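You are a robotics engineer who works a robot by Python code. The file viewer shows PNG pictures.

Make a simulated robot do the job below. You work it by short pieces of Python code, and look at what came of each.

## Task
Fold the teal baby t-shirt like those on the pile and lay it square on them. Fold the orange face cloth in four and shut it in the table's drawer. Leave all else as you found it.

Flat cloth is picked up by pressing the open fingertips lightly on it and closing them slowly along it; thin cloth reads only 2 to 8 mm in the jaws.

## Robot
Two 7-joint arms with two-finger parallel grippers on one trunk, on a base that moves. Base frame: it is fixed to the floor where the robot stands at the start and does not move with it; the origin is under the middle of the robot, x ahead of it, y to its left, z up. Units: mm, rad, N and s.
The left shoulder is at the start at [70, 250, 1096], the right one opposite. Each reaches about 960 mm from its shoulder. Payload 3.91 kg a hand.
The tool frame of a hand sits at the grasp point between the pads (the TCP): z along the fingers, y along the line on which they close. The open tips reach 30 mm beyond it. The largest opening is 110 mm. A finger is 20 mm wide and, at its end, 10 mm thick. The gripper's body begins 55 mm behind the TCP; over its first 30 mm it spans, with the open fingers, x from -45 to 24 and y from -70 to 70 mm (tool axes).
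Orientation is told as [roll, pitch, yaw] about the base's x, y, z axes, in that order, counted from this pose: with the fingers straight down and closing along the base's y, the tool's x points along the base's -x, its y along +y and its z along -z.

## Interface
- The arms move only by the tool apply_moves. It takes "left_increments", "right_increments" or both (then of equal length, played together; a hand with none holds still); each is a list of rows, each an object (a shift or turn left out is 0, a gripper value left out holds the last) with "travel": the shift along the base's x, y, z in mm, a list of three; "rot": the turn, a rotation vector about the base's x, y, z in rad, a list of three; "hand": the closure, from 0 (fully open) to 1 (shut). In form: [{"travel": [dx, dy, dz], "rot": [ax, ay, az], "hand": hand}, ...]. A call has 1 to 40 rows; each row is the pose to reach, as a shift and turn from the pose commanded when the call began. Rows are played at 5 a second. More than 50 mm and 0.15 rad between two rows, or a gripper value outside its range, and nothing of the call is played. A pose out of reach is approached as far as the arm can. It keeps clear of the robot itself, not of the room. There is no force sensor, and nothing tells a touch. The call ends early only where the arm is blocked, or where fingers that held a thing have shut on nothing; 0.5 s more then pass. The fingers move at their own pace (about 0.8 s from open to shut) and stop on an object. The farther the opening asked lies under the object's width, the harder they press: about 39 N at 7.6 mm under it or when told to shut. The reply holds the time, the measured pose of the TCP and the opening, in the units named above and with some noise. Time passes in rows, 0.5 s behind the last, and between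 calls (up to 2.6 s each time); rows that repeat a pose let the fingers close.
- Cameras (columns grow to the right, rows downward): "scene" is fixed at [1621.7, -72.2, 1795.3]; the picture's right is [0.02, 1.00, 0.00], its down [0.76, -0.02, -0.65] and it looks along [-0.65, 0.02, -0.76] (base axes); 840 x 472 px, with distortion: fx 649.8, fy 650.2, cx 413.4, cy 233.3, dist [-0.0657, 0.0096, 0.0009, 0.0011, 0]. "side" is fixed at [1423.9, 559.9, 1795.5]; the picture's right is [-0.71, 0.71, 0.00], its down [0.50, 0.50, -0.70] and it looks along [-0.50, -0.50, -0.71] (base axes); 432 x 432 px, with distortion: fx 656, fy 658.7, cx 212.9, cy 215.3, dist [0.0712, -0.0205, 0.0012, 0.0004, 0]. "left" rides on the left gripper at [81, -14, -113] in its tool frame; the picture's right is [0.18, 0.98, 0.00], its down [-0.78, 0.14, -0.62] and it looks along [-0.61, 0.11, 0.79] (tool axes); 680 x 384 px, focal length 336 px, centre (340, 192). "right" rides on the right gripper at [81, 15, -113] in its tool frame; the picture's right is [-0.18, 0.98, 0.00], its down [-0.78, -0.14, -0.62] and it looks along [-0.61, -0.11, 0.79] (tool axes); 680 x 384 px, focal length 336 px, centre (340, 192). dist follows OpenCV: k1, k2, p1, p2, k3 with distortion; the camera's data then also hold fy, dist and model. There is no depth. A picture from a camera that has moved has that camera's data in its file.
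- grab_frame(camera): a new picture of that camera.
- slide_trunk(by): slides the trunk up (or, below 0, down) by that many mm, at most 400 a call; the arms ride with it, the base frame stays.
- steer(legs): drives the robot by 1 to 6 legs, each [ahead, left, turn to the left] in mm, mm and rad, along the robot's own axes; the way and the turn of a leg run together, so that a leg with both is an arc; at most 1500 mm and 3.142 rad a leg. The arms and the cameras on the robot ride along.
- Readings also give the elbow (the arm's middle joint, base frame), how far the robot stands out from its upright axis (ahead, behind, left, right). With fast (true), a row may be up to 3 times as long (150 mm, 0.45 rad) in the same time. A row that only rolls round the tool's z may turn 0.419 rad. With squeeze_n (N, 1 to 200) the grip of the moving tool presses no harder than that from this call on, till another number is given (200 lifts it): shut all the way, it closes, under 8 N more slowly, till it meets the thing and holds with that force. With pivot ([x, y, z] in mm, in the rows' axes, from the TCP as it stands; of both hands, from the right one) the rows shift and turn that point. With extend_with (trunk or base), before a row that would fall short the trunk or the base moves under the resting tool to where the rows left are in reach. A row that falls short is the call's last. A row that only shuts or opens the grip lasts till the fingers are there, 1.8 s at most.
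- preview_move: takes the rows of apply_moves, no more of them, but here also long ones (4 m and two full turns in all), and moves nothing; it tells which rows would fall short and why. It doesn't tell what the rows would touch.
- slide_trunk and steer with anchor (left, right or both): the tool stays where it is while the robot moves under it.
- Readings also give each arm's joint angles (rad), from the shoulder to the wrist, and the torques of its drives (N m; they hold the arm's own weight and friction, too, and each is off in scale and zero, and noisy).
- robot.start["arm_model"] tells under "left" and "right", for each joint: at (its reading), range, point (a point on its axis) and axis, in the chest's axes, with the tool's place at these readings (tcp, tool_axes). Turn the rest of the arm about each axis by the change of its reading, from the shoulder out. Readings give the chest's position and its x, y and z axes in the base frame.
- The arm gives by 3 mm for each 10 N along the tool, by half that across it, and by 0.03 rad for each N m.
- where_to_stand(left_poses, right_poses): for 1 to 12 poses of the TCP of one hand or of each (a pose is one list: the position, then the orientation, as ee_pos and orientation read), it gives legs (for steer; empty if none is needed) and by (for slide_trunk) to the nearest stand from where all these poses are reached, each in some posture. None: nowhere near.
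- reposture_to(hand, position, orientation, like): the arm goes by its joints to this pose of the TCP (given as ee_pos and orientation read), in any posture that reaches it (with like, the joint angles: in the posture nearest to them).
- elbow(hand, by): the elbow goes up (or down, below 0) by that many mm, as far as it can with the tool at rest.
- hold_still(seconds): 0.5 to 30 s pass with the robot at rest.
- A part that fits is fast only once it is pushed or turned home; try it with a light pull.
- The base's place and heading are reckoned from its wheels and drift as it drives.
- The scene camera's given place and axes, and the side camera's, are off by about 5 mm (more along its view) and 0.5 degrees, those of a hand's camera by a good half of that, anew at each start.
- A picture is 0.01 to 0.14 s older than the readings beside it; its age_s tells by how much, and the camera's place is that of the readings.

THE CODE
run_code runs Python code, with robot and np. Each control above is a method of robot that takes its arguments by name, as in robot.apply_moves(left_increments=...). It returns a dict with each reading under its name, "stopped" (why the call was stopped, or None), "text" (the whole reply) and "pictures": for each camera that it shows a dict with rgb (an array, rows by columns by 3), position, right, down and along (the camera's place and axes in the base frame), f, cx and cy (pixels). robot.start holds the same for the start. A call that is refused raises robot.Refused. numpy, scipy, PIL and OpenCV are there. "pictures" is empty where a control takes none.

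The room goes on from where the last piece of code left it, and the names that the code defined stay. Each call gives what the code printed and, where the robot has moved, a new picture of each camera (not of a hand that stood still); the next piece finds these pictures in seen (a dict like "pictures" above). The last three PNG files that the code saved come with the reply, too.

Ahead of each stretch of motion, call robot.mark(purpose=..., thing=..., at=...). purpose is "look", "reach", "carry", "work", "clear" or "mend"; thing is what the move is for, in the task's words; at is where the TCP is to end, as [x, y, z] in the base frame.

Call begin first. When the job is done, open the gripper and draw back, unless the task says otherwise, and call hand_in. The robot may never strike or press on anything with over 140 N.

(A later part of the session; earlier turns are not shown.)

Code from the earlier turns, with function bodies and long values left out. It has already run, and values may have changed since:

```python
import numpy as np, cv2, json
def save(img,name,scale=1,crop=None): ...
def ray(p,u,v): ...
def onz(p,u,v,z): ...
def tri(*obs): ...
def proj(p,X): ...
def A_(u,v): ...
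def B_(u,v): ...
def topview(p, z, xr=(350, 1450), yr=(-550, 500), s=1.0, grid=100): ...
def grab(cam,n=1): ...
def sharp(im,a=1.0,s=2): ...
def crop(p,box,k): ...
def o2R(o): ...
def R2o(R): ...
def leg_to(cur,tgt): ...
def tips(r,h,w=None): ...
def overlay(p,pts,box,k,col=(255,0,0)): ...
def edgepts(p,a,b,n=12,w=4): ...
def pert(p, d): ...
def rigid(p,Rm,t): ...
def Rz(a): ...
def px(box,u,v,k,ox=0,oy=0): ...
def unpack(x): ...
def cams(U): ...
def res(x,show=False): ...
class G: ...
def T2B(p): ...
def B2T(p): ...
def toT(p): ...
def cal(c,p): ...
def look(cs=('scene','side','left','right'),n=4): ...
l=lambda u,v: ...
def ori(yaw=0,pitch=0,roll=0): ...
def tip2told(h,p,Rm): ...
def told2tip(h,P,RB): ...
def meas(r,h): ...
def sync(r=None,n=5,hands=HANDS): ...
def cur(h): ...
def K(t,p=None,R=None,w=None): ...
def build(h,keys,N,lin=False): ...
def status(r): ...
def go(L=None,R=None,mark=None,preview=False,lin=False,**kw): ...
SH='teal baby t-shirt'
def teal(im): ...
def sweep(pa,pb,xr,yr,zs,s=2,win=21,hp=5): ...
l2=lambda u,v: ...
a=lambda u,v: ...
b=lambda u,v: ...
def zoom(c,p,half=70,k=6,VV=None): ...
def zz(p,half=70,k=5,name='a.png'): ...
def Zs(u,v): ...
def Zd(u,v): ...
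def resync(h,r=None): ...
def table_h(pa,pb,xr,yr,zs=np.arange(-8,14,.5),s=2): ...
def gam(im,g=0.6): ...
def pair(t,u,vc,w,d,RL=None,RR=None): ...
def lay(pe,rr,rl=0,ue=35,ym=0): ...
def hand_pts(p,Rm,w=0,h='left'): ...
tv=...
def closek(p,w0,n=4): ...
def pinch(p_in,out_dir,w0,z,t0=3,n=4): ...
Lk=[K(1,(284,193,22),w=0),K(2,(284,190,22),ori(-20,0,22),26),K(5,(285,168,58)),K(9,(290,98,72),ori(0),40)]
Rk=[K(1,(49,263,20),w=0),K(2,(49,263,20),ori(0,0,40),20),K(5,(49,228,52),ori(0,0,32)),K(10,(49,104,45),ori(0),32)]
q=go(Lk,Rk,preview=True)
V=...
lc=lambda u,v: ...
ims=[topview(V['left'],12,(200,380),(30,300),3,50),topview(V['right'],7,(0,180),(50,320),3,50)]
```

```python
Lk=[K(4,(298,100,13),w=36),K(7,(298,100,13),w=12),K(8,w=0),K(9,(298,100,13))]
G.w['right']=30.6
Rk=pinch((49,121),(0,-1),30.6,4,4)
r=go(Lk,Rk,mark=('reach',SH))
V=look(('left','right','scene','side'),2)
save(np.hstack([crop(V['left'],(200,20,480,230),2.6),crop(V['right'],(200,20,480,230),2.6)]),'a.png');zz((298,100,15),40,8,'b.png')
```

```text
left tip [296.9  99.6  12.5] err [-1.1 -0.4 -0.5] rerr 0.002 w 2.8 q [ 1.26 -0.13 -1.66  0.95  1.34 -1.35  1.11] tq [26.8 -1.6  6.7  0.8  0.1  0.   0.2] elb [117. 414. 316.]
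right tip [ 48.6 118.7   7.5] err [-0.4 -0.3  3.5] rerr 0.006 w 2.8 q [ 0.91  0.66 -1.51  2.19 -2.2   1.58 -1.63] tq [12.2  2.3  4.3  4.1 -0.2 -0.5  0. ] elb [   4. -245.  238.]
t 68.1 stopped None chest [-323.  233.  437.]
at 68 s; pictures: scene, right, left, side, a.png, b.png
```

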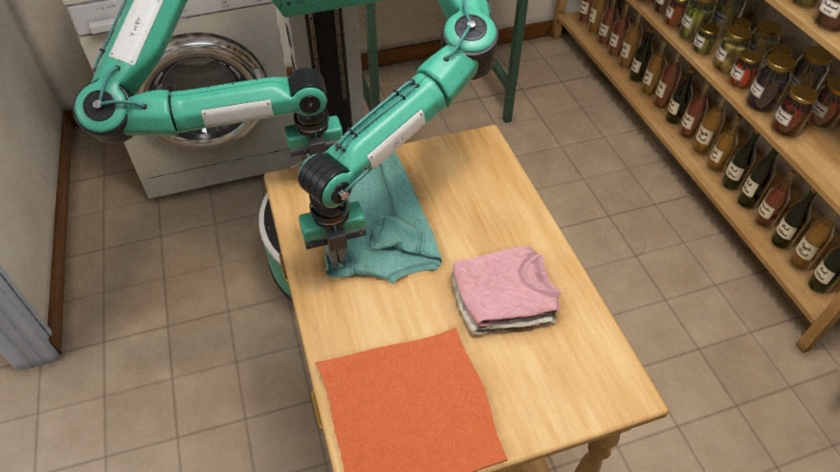

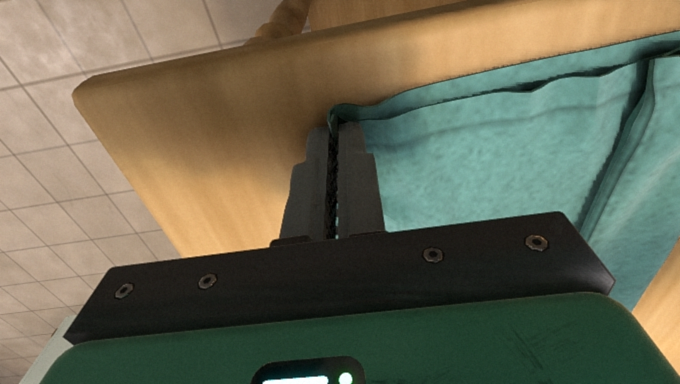

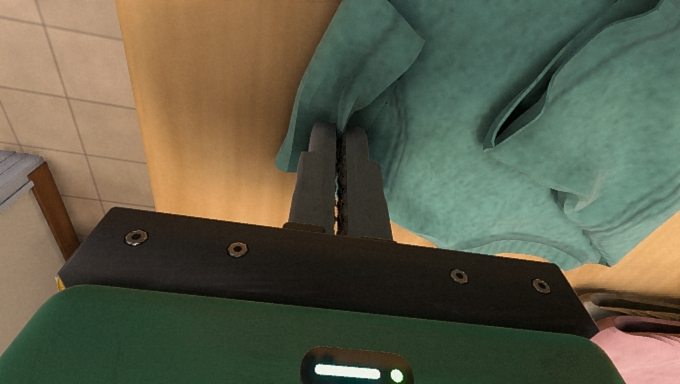

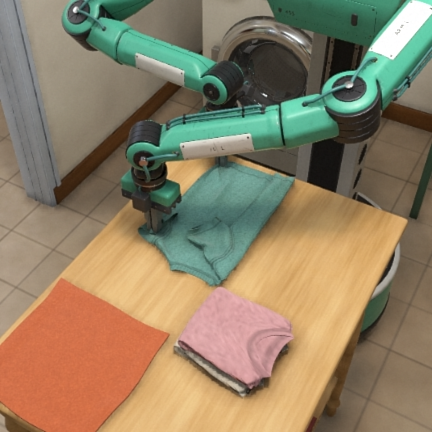

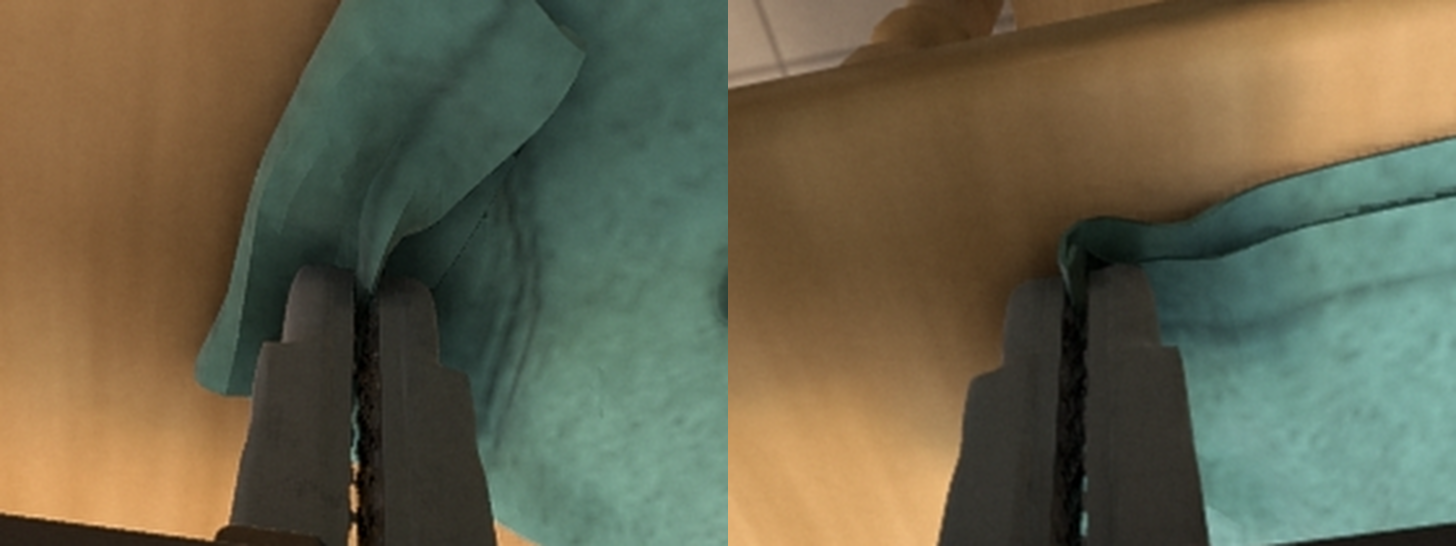

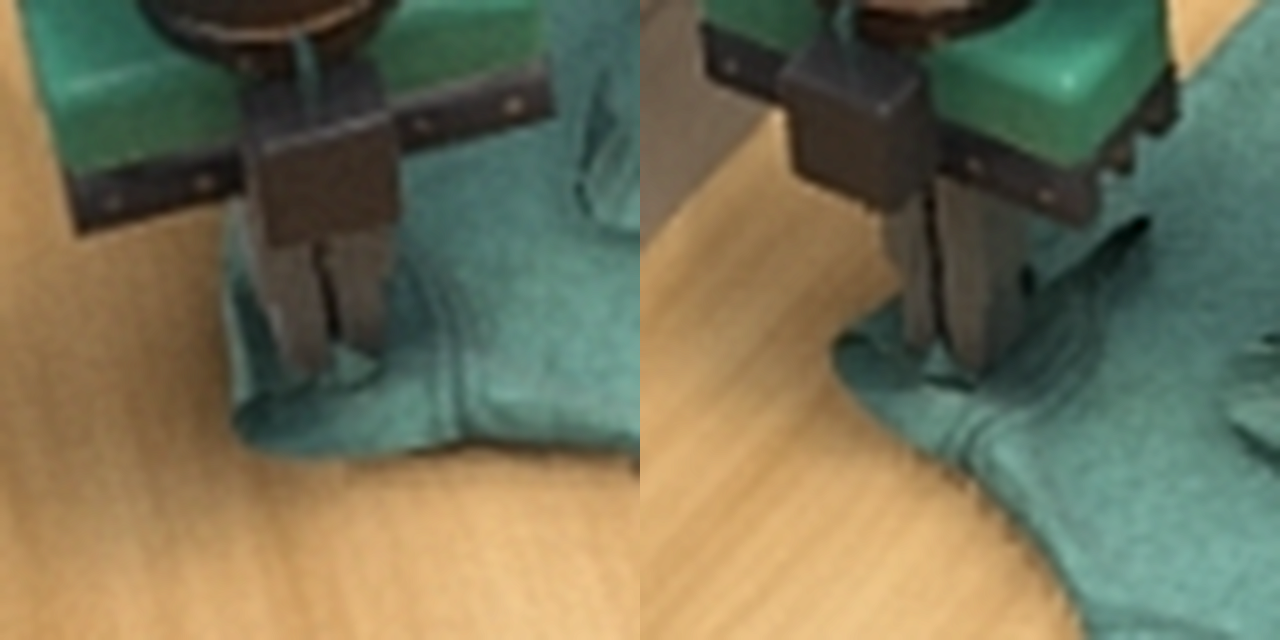

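```python
Lk=[K(3,(290,94,52),ori(0)),K(5,(284,114,80)),K(7,(282,153,92),ori(8,-12,-5)),K(10,(282,210,72)),K(13,(283,247,33),ori(22,0,-15))]
Rk=[K(2,(49,119,12),ori(0)),K(5,(49,128,26)),K(7,(49,148,34)),K(10,(49,168,30)),K(13,(49,178,22),ori(0,0,-33))]
q=go(Lk,Rk,preview=True)
if 'every row' in q['text']:
    r=go(Lk,Rk,mark=('work',SH))
    V=look();tv(xr=(-20,420),z=12);zz((200,220,10),95,3.7,'b.png')
```

```text
{'left': array([22.971,  0.068]), 'right': array([12.62 ,  0.052])}
every row is in reach
left tip [281.8 246.4  33. ] err [-1.2 -0.6  0. ] rerr 0.004 w 2.8 q [ 1.23  0.39 -1.57  1.48  1.38 -1.18  1.47] tq [25.8 -0.2  8.7  1.9 -0.   0.1  0.2] elb [ 98. 618. 311.]
right tip [ 48.7 178.3  21.9] err [-0.3  0.3 -0.1] rerr 0.004 w 2.8 q [ 1.22  0.14 -1.87  1.86 -1.87  1.92 -1.31] tq [19.1 -1.8  8.4  4.2  0.1  0.6 -0. ] elb [117. -52. 295.]
t 71.9 stopped None chest [-322.  235.  438.]
at 72 s; pictures: scene, right, left, side, a.png, b.png
```

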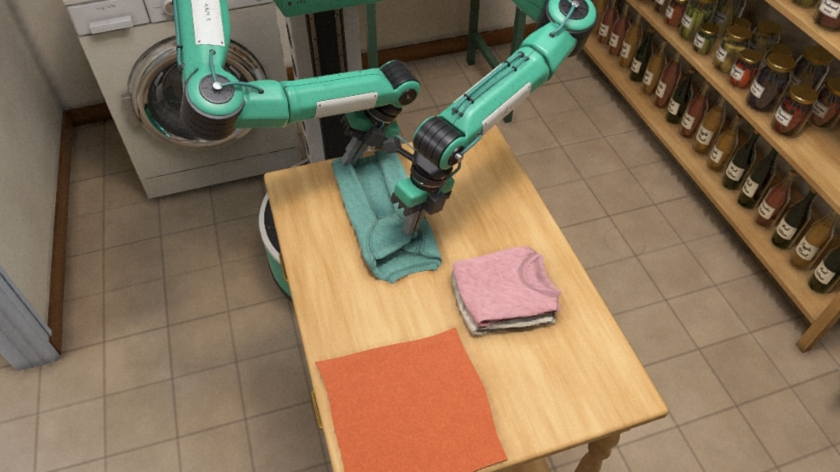

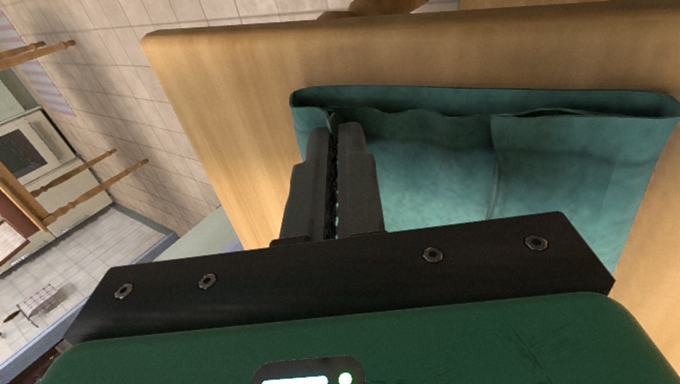

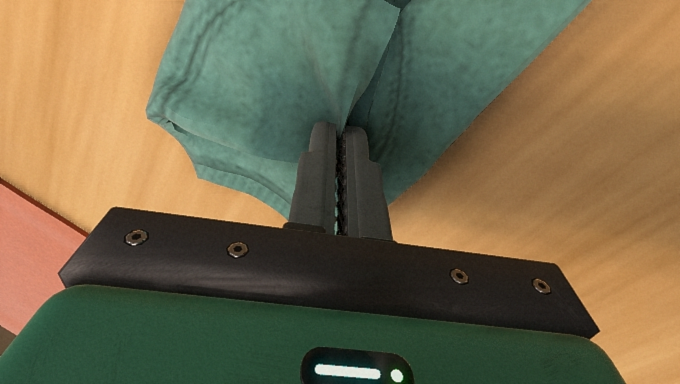

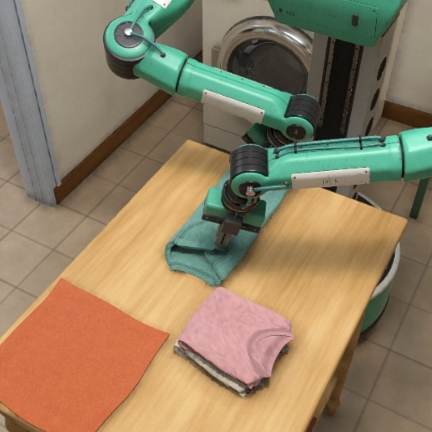

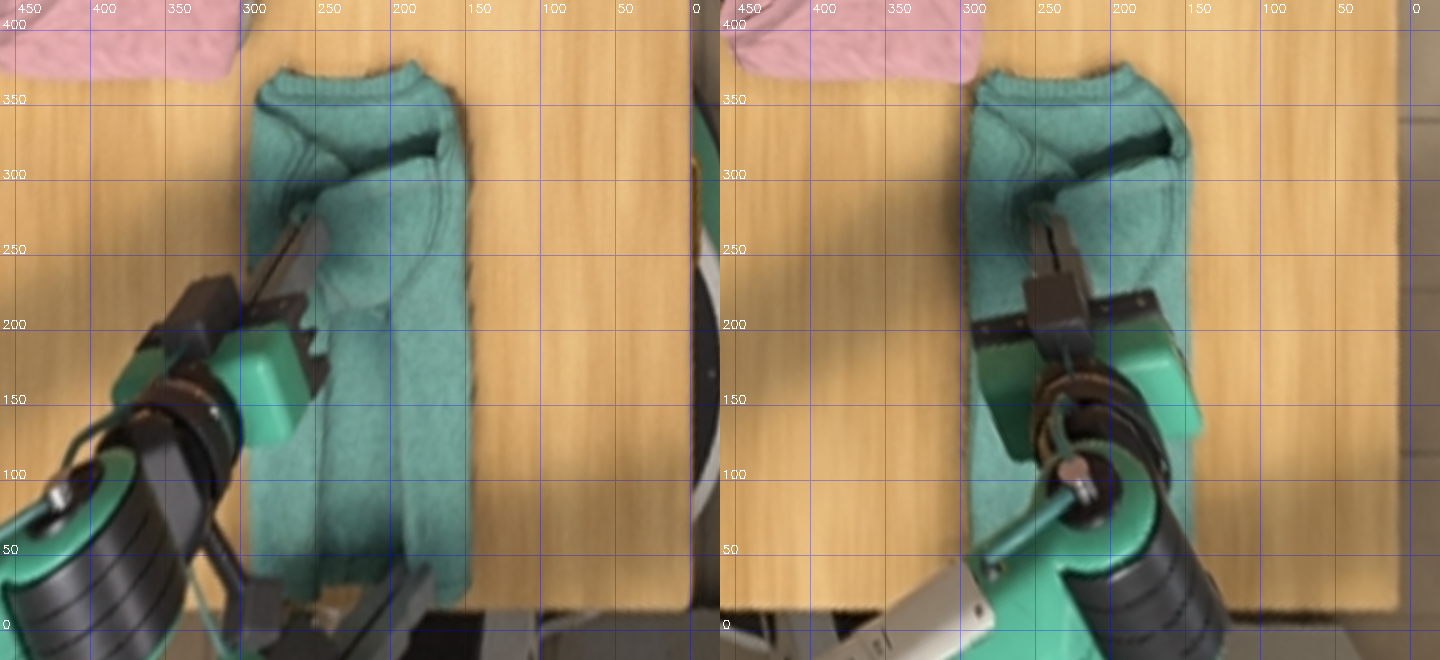

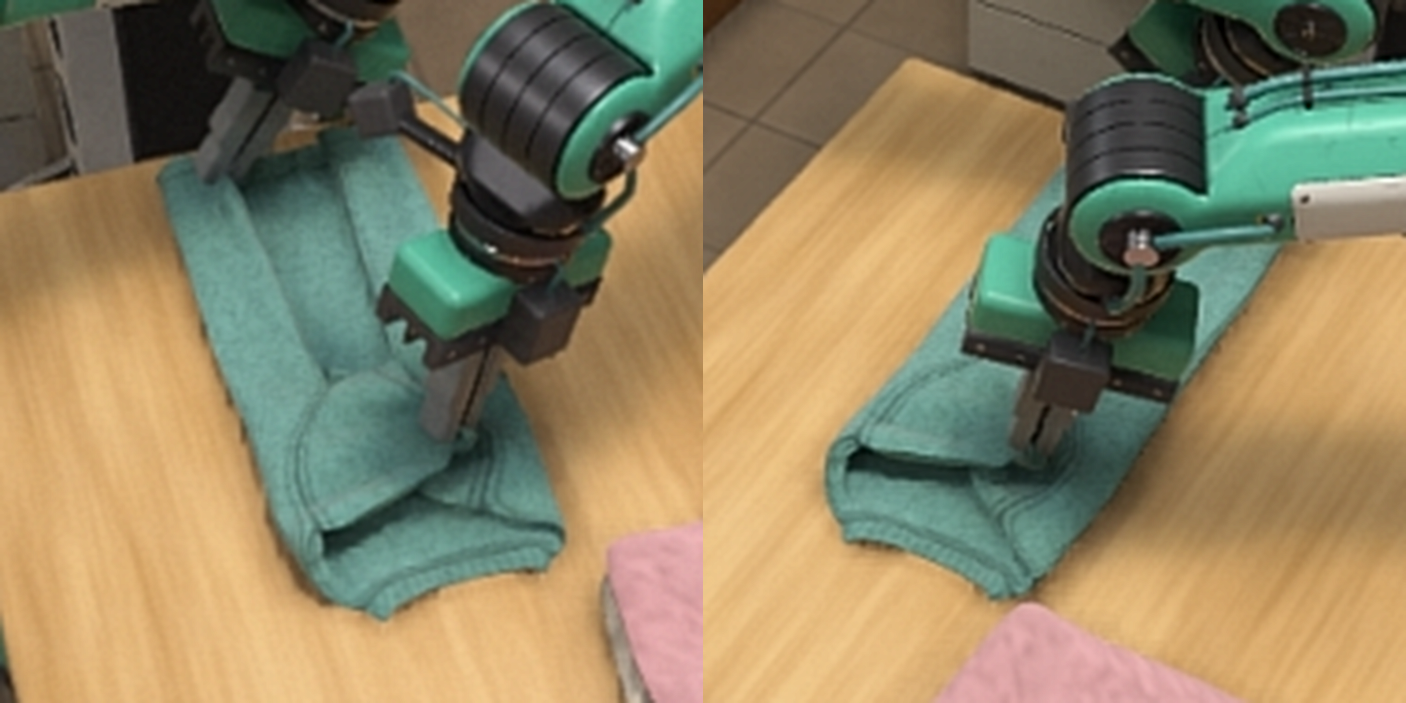

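```python
Lk=[K(1,(283,250,29),w=0),K(2,(283,251,29),ori(22,0,-15),22),K(5,(275,275,66)),K(11,(140,320,85)),K(17,(38,279,48),ori(-90,0,-15),40)]
Rk=[K(1,(49,180,20),w=0),K(2,(49,180,20),ori(0,0,-33),18),K(5,(49,200,52),ori(-8,0,-22)),K(10,(42,165,62)),K(17,(38,162,48),ori(-90,0,15),40)]
q=go(Lk,Rk,preview=True)
if 'every row' in q['text']:
    r=go(Lk,Rk,mark=('reach',SH))
    V=look();tv(xr=(-20,420),z=12);zz((200,220,10),95,3.7,'b.png');tv(('left','right'),10,(-20,160),(110,330),3.2,'c.png')
```

```text
{'left': array([29.844,  0.13 ]), 'right': array([17.409,  0.129])}
every row is in reach
left tip [ 36.8 277.9  47.9] err [-1.2 -1.1 -0.1] rerr 0.002 w 39.1 q [ 1.27  0.6  -1.83  2.24  1.06 -1.15  0.15] tq [19.2  1.2  7.9  2.7 -0.   0.2  0.3] elb [ 67. 695. 330.]
right tip [ 37.6 161.3  48.3] err [-0.4 -0.7  0.3] rerr 0.004 w 38.9 q [ 1.08  0.72 -1.62  2.28 -2.1   1.27  0.02] tq [16.2  2.6  7.3  5.3  0.  -0.2 -0.1] elb [  23. -261.  289.]
t 76.1 stopped None chest [-322.  235.  437.]
at 76 s; pictures: scene, right, left, side, a.png, b.png, c.png
```

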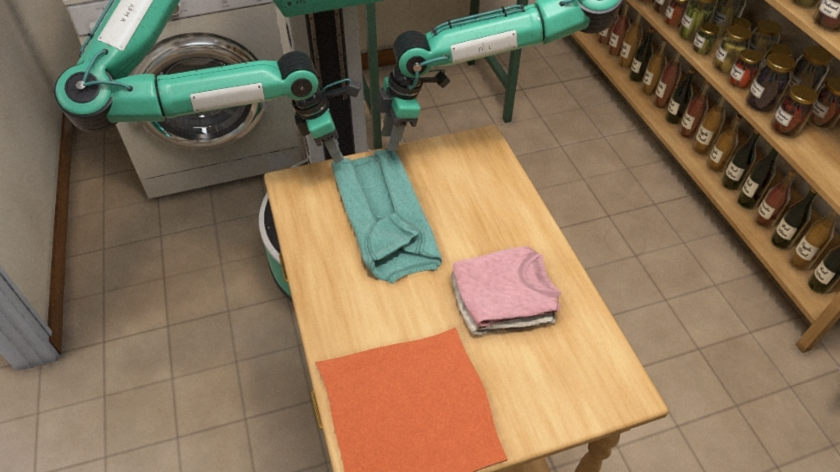

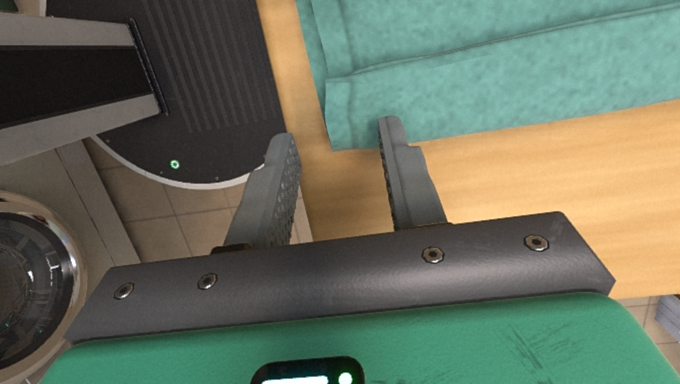

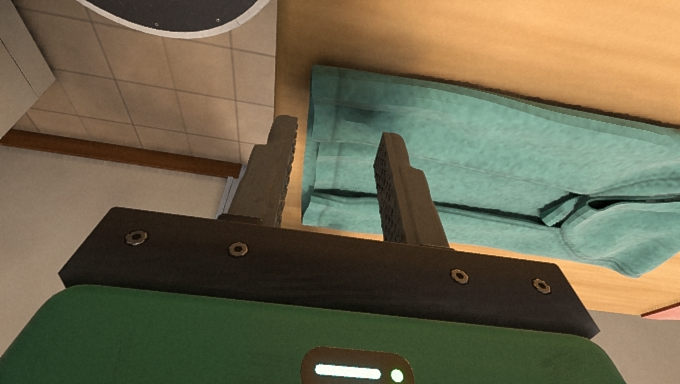

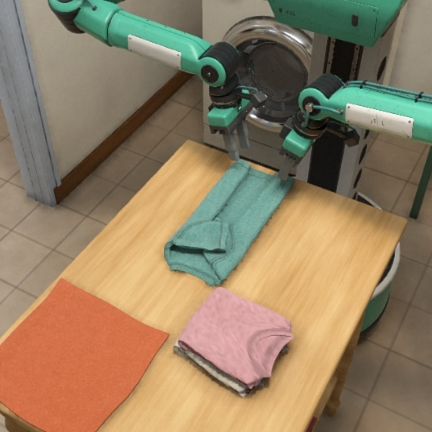

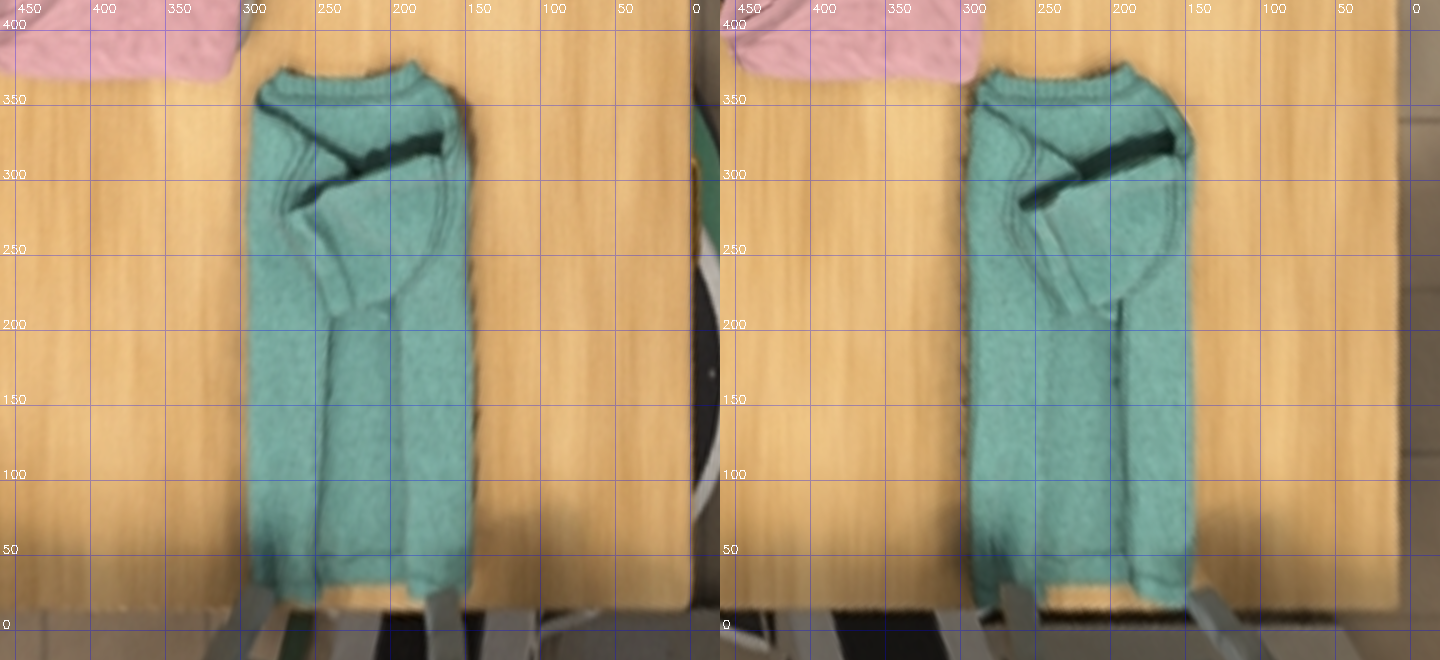

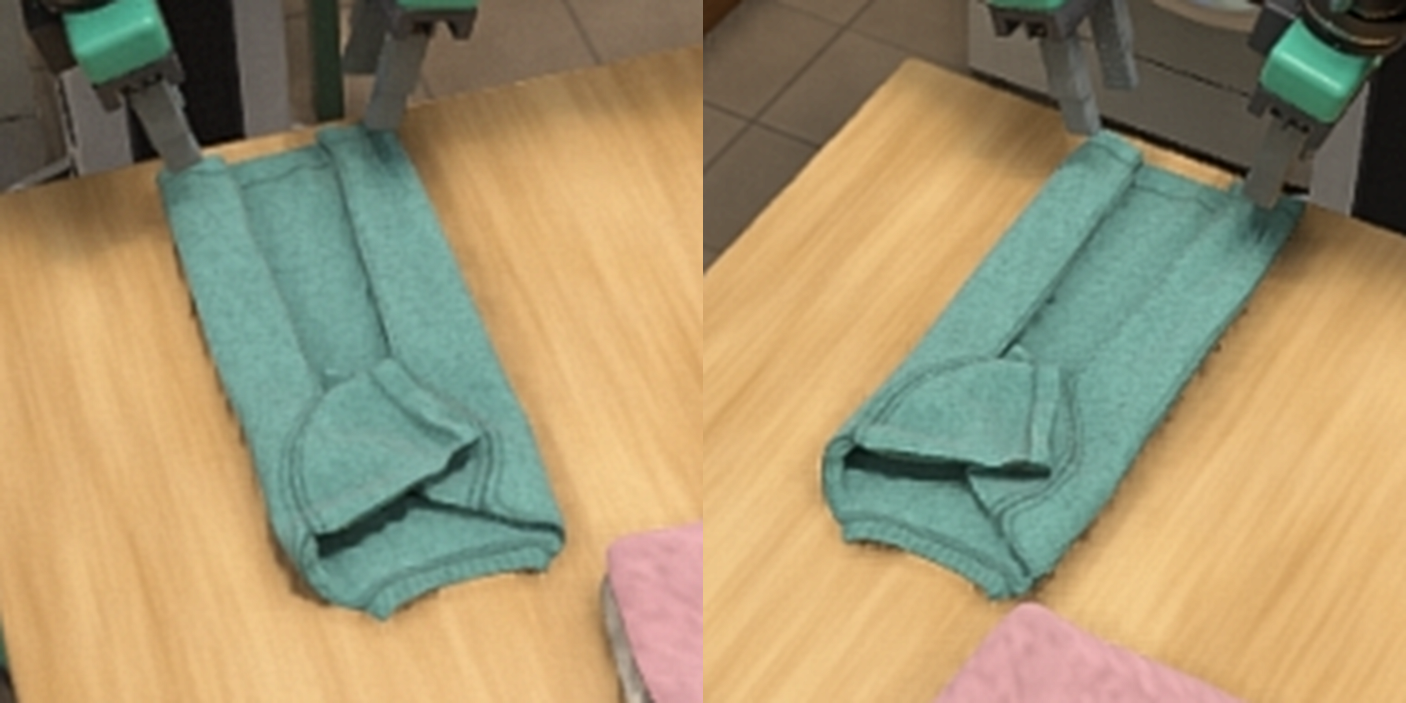

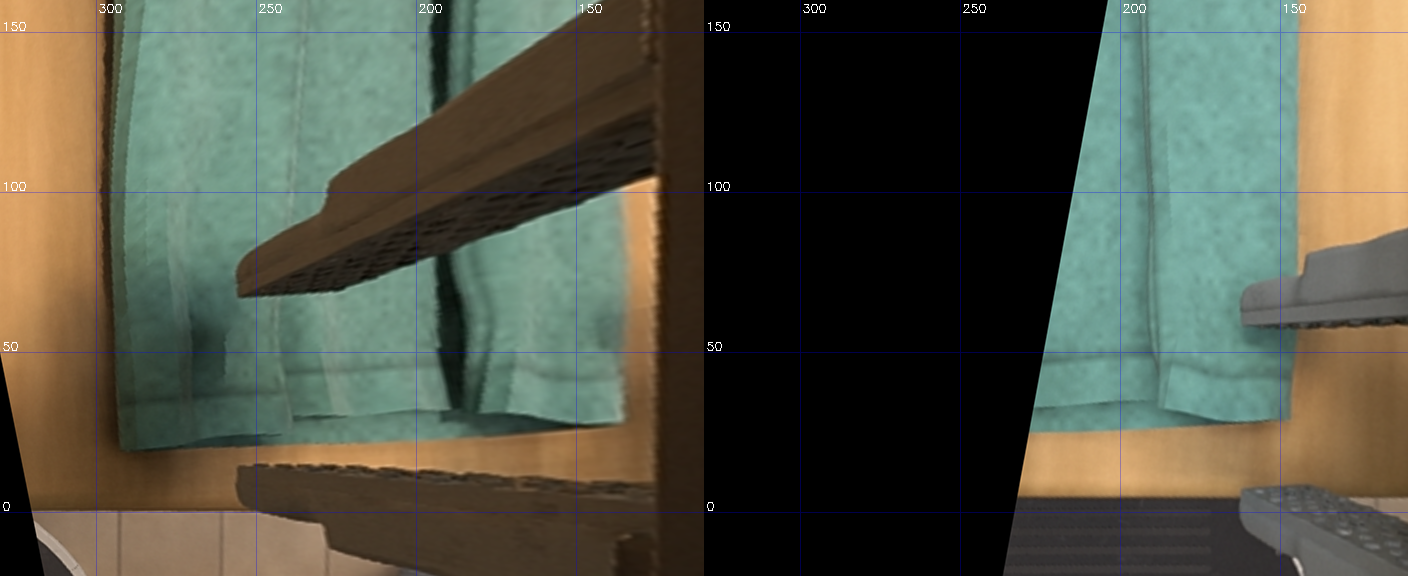

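```python
G.w['left']=39.1;G.w['right']=38.9
def pinch2(p_in,out_dir,w0,z,Rm,t0=3,n=4,wend=6):
    ks=pinch(p_in,out_dir,w0,z,t0,n);ks[0]=K(ks[0][0],ks[0][1],Rm,ks[0][3]);return ks
Lk=pinch2((47,277),(-1,0),35,8.5,ori(-90,-18,-15),4);Rk=pinch2((52,165),(-1,0),35,8.5,ori(-90,-18,15),4)
q=go(Lk,Rk,preview=True)
if 'every row' in q['text']:
    r=go(Lk,Rk,mark=('reach',SH))
    V=look(n=2)
    save(np.hstack([crop(V['left'],(200,20,480,230),2.6),crop(V['right'],(200,20,480,230),2.6)]),'a.png');zz((50,220,15),50,7,'b.png')
```

```text
{'left': array([14.988,  0.079]), 'right': array([14.501,  0.079])}
every row is in reach
left tip [ 43.2 275.3  10.9] err [-1.8 -1.7  2.4] rerr 0.005 w 3.2 q [ 1.13  0.56 -1.92  2.28  0.5  -1.26  0.41] tq [16.   2.4  4.3  1.5 -0.1 -0.1  0.3] elb [ 56. 682. 284.]
right tip [ 47.8 164.4  10.3] err [-2.2 -0.6  1.8] rerr 0.005 w 3.2 q [ 0.96  0.69 -1.73  2.31 -2.64  1.3   0.21] tq [14.   3.7  6.4  4.1 -0.9 -0.2 -0. ] elb [   5. -254.  251.]
t 78.2 stopped None chest [-324.  234.  438.]
at 78 s; pictures: scene, right, left, side, a.png, b.png
```

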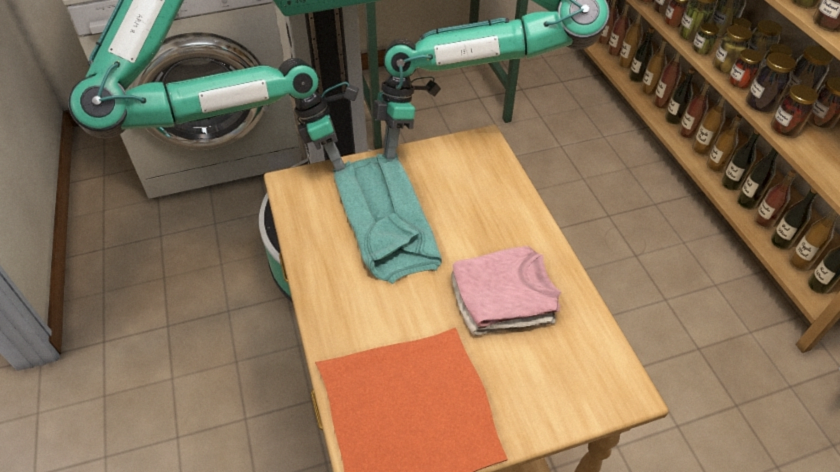

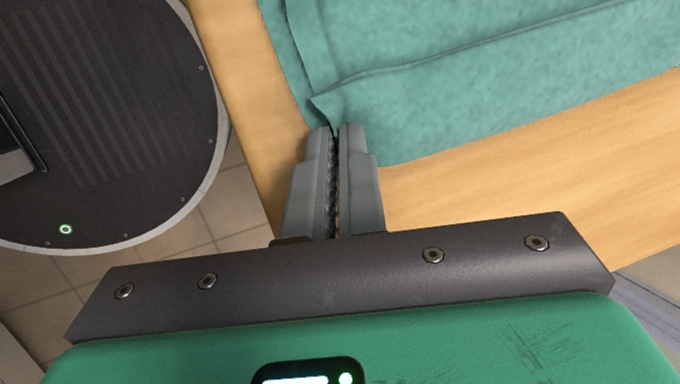

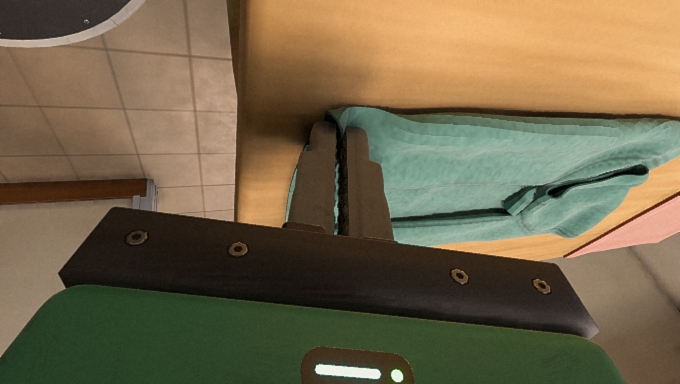

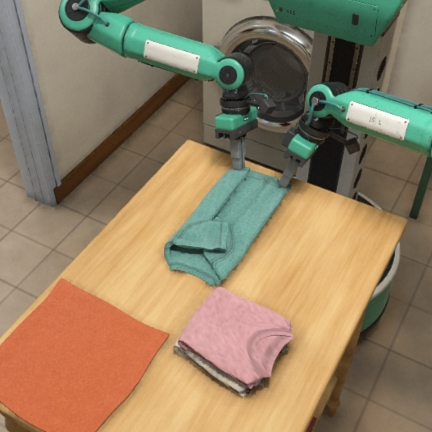

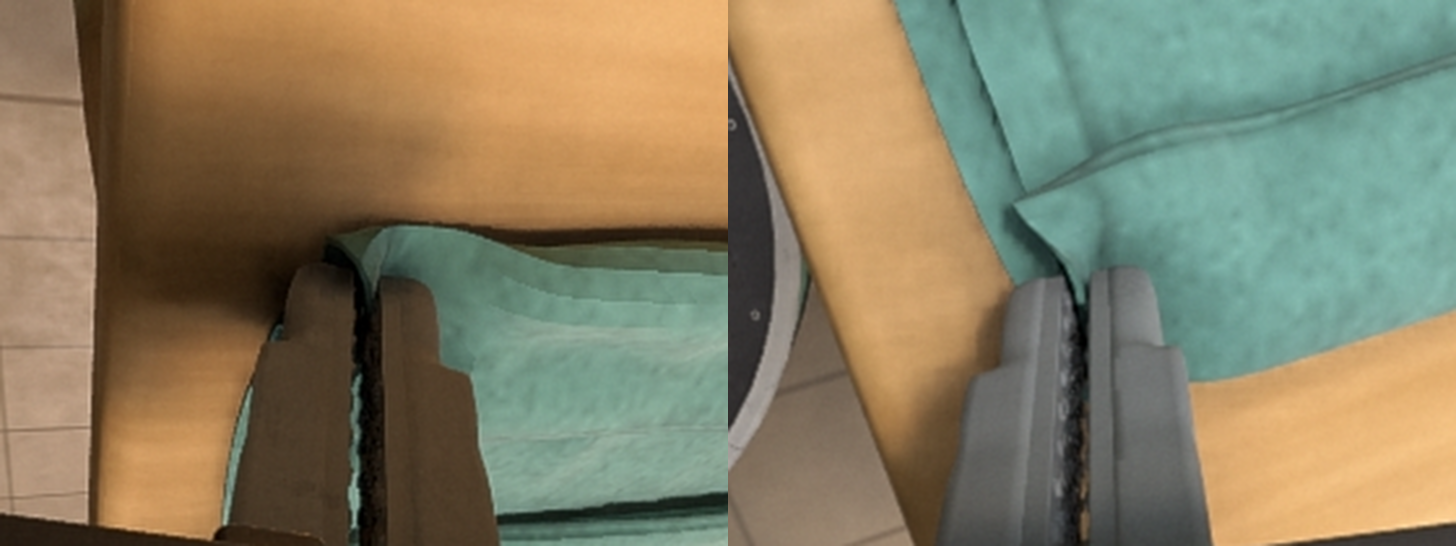

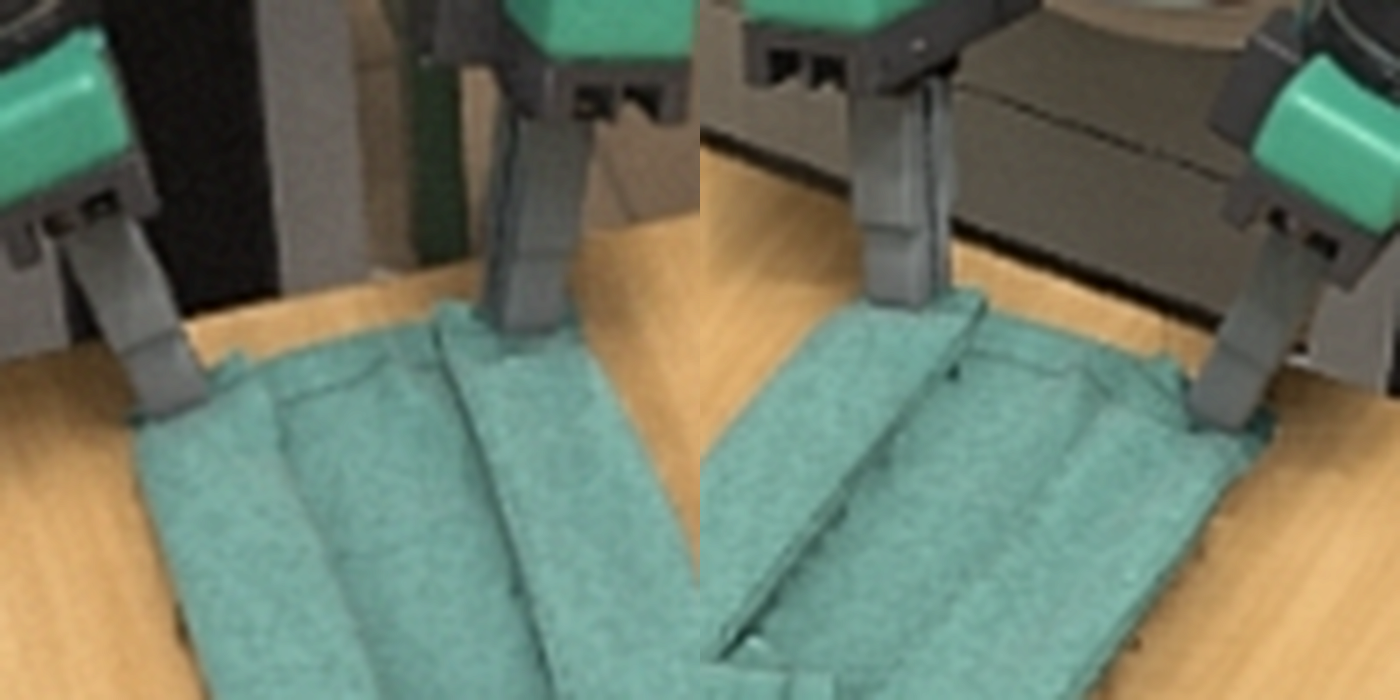

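```python
def two(t,u,w,pl=None,du=5,vl=277,vr=165,roll=15): 
    return K(t,(u-du/2,vl,w),None if pl is None else ori(-90,pl,-roll)),K(t,(u+du/2,vr,w),None if pl is None else ori(-90,pl,roll))
ks=[two(3,62,58),two(6,112,113),two(9,180,140,-5)]
r=go([k[0] for k in ks],[k[1] for k in ks],mark=('work',SH))
V=look();zz((200,220,60),95,3.7,'b.png')
```

```text
left tip [176.6 275.6 140.5] err [-0.9 -1.4  0.5] rerr 0.005 w 2.8 q [ 1.46  0.59 -1.68  2.01  1.35 -1.18 -0.11] tq [21.6  0.9  8.8 -0.5  0.   0.4  0.1] elb [ 83. 691. 397.]
right tip [182.5 164.7 140.3] err [-0.  -0.3  0.3] rerr 0.003 w 1.8 q [ 1.29  0.66 -1.48  2.03 -1.83  1.33 -0.2 ] tq [19.3  1.9  9.4  2.9 -0.1 -0.3  0. ] elb [  60. -246.  350.]
t 80.5 stopped None chest [-322.  235.  438.]
at 81 s; pictures: scene, right, left, side, b.png
```

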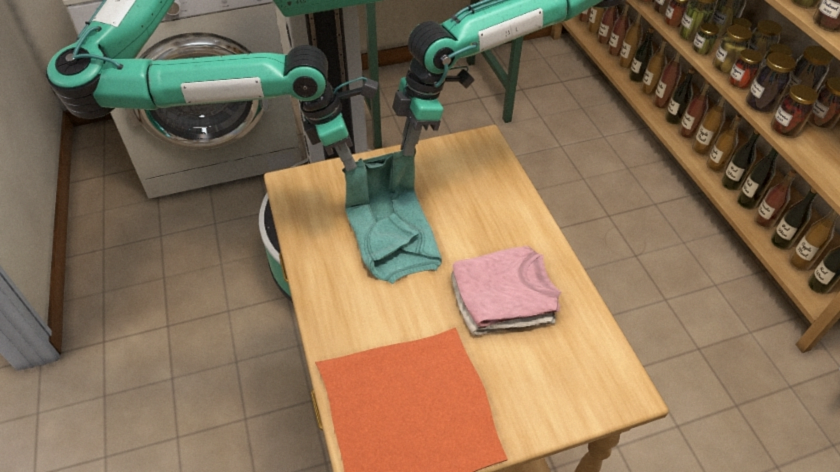

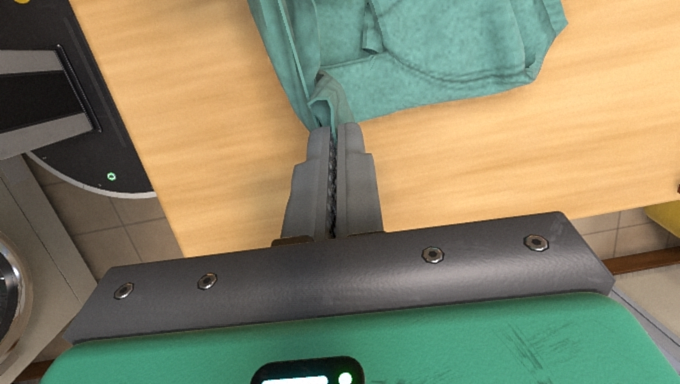

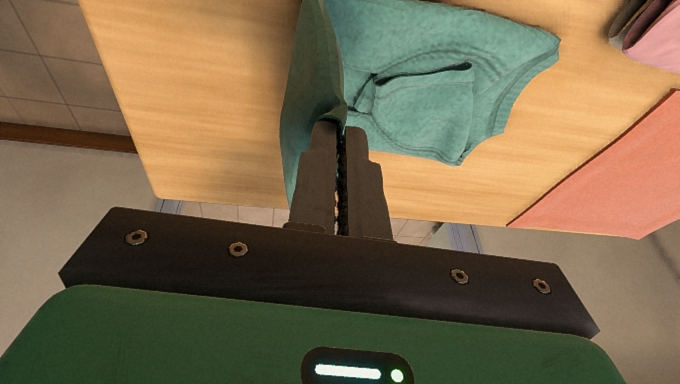

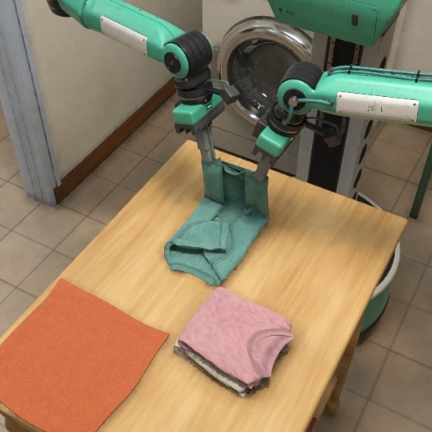

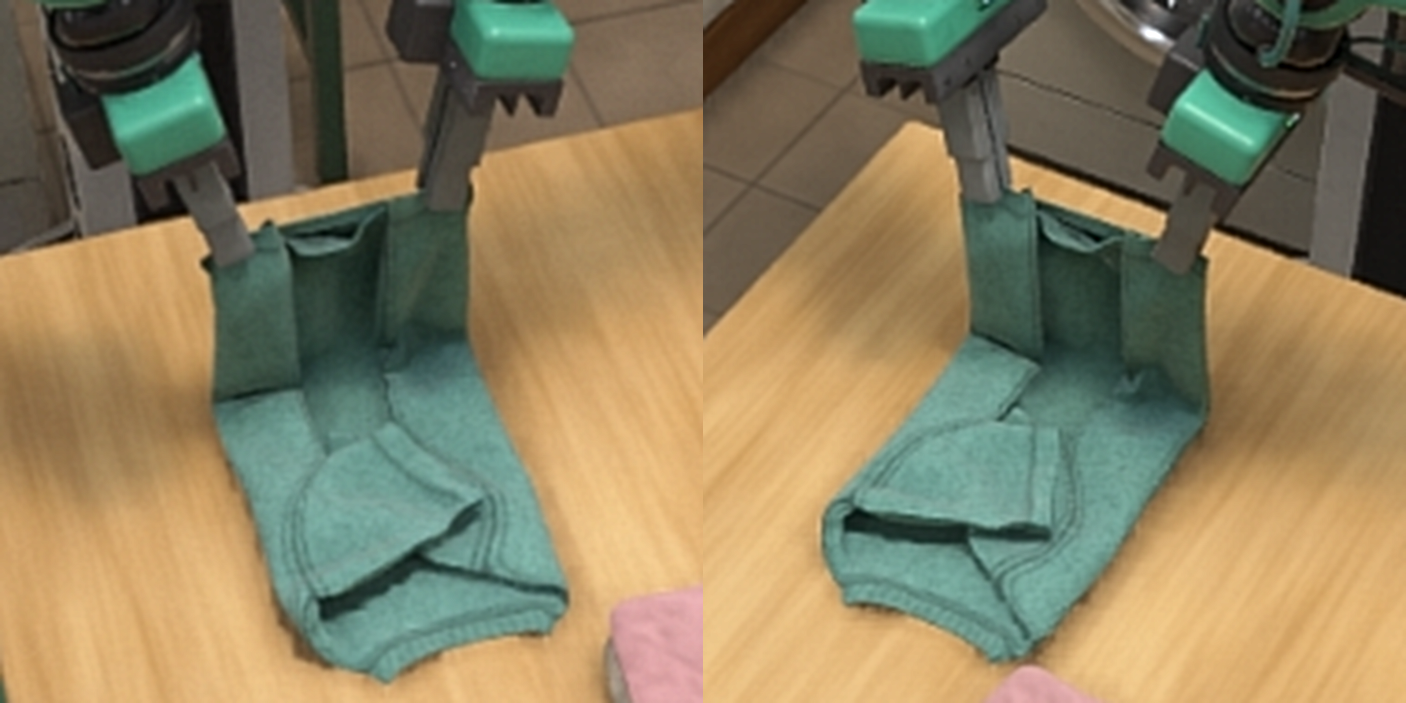

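```python
ks=[two(3,250,126),two(6,308,82),two(9,335,38,18)]
Lk=[k[0] for k in ks];Rk=[k[1] for k in ks]
q=go(Lk,Rk,preview=True)
if 'every row' in q['text']:
    r=go(Lk,Rk,mark=('work',SH))
    V=look();tv(xr=(100,480),yr=(80,380),z=22,s=2);zz((280,220,30),65,5.4,'b.png')
```

```text
{'left': array([30.775,  0.045]), 'right': array([30.775,  0.045])}
every row is in reach
left tip [331.6 276.   38.3] err [-0.9 -1.   0.3] rerr 0.004 w 2.8 q [ 1.29  0.24 -1.6   0.98  1.8  -1.41 -0.93] tq [30.   0.7  7.5 -0.1  0.2 -0.   0.2] elb [121. 562. 329.]
right tip [337.6 165.   38. ] err [ 0.1  0.  -0. ] rerr 0.003 w 1.8 q [ 1.23  0.29 -1.45  1.   -1.46  1.49 -0.94] tq [27.  -0.   8.1  2.7  0.4  0.1 -0. ] elb [ 111. -110.  310.]
t 83.7 stopped None chest [-320.  235.  437.]
at 84 s; pictures: scene, right, left, side, a.png, b.png
```

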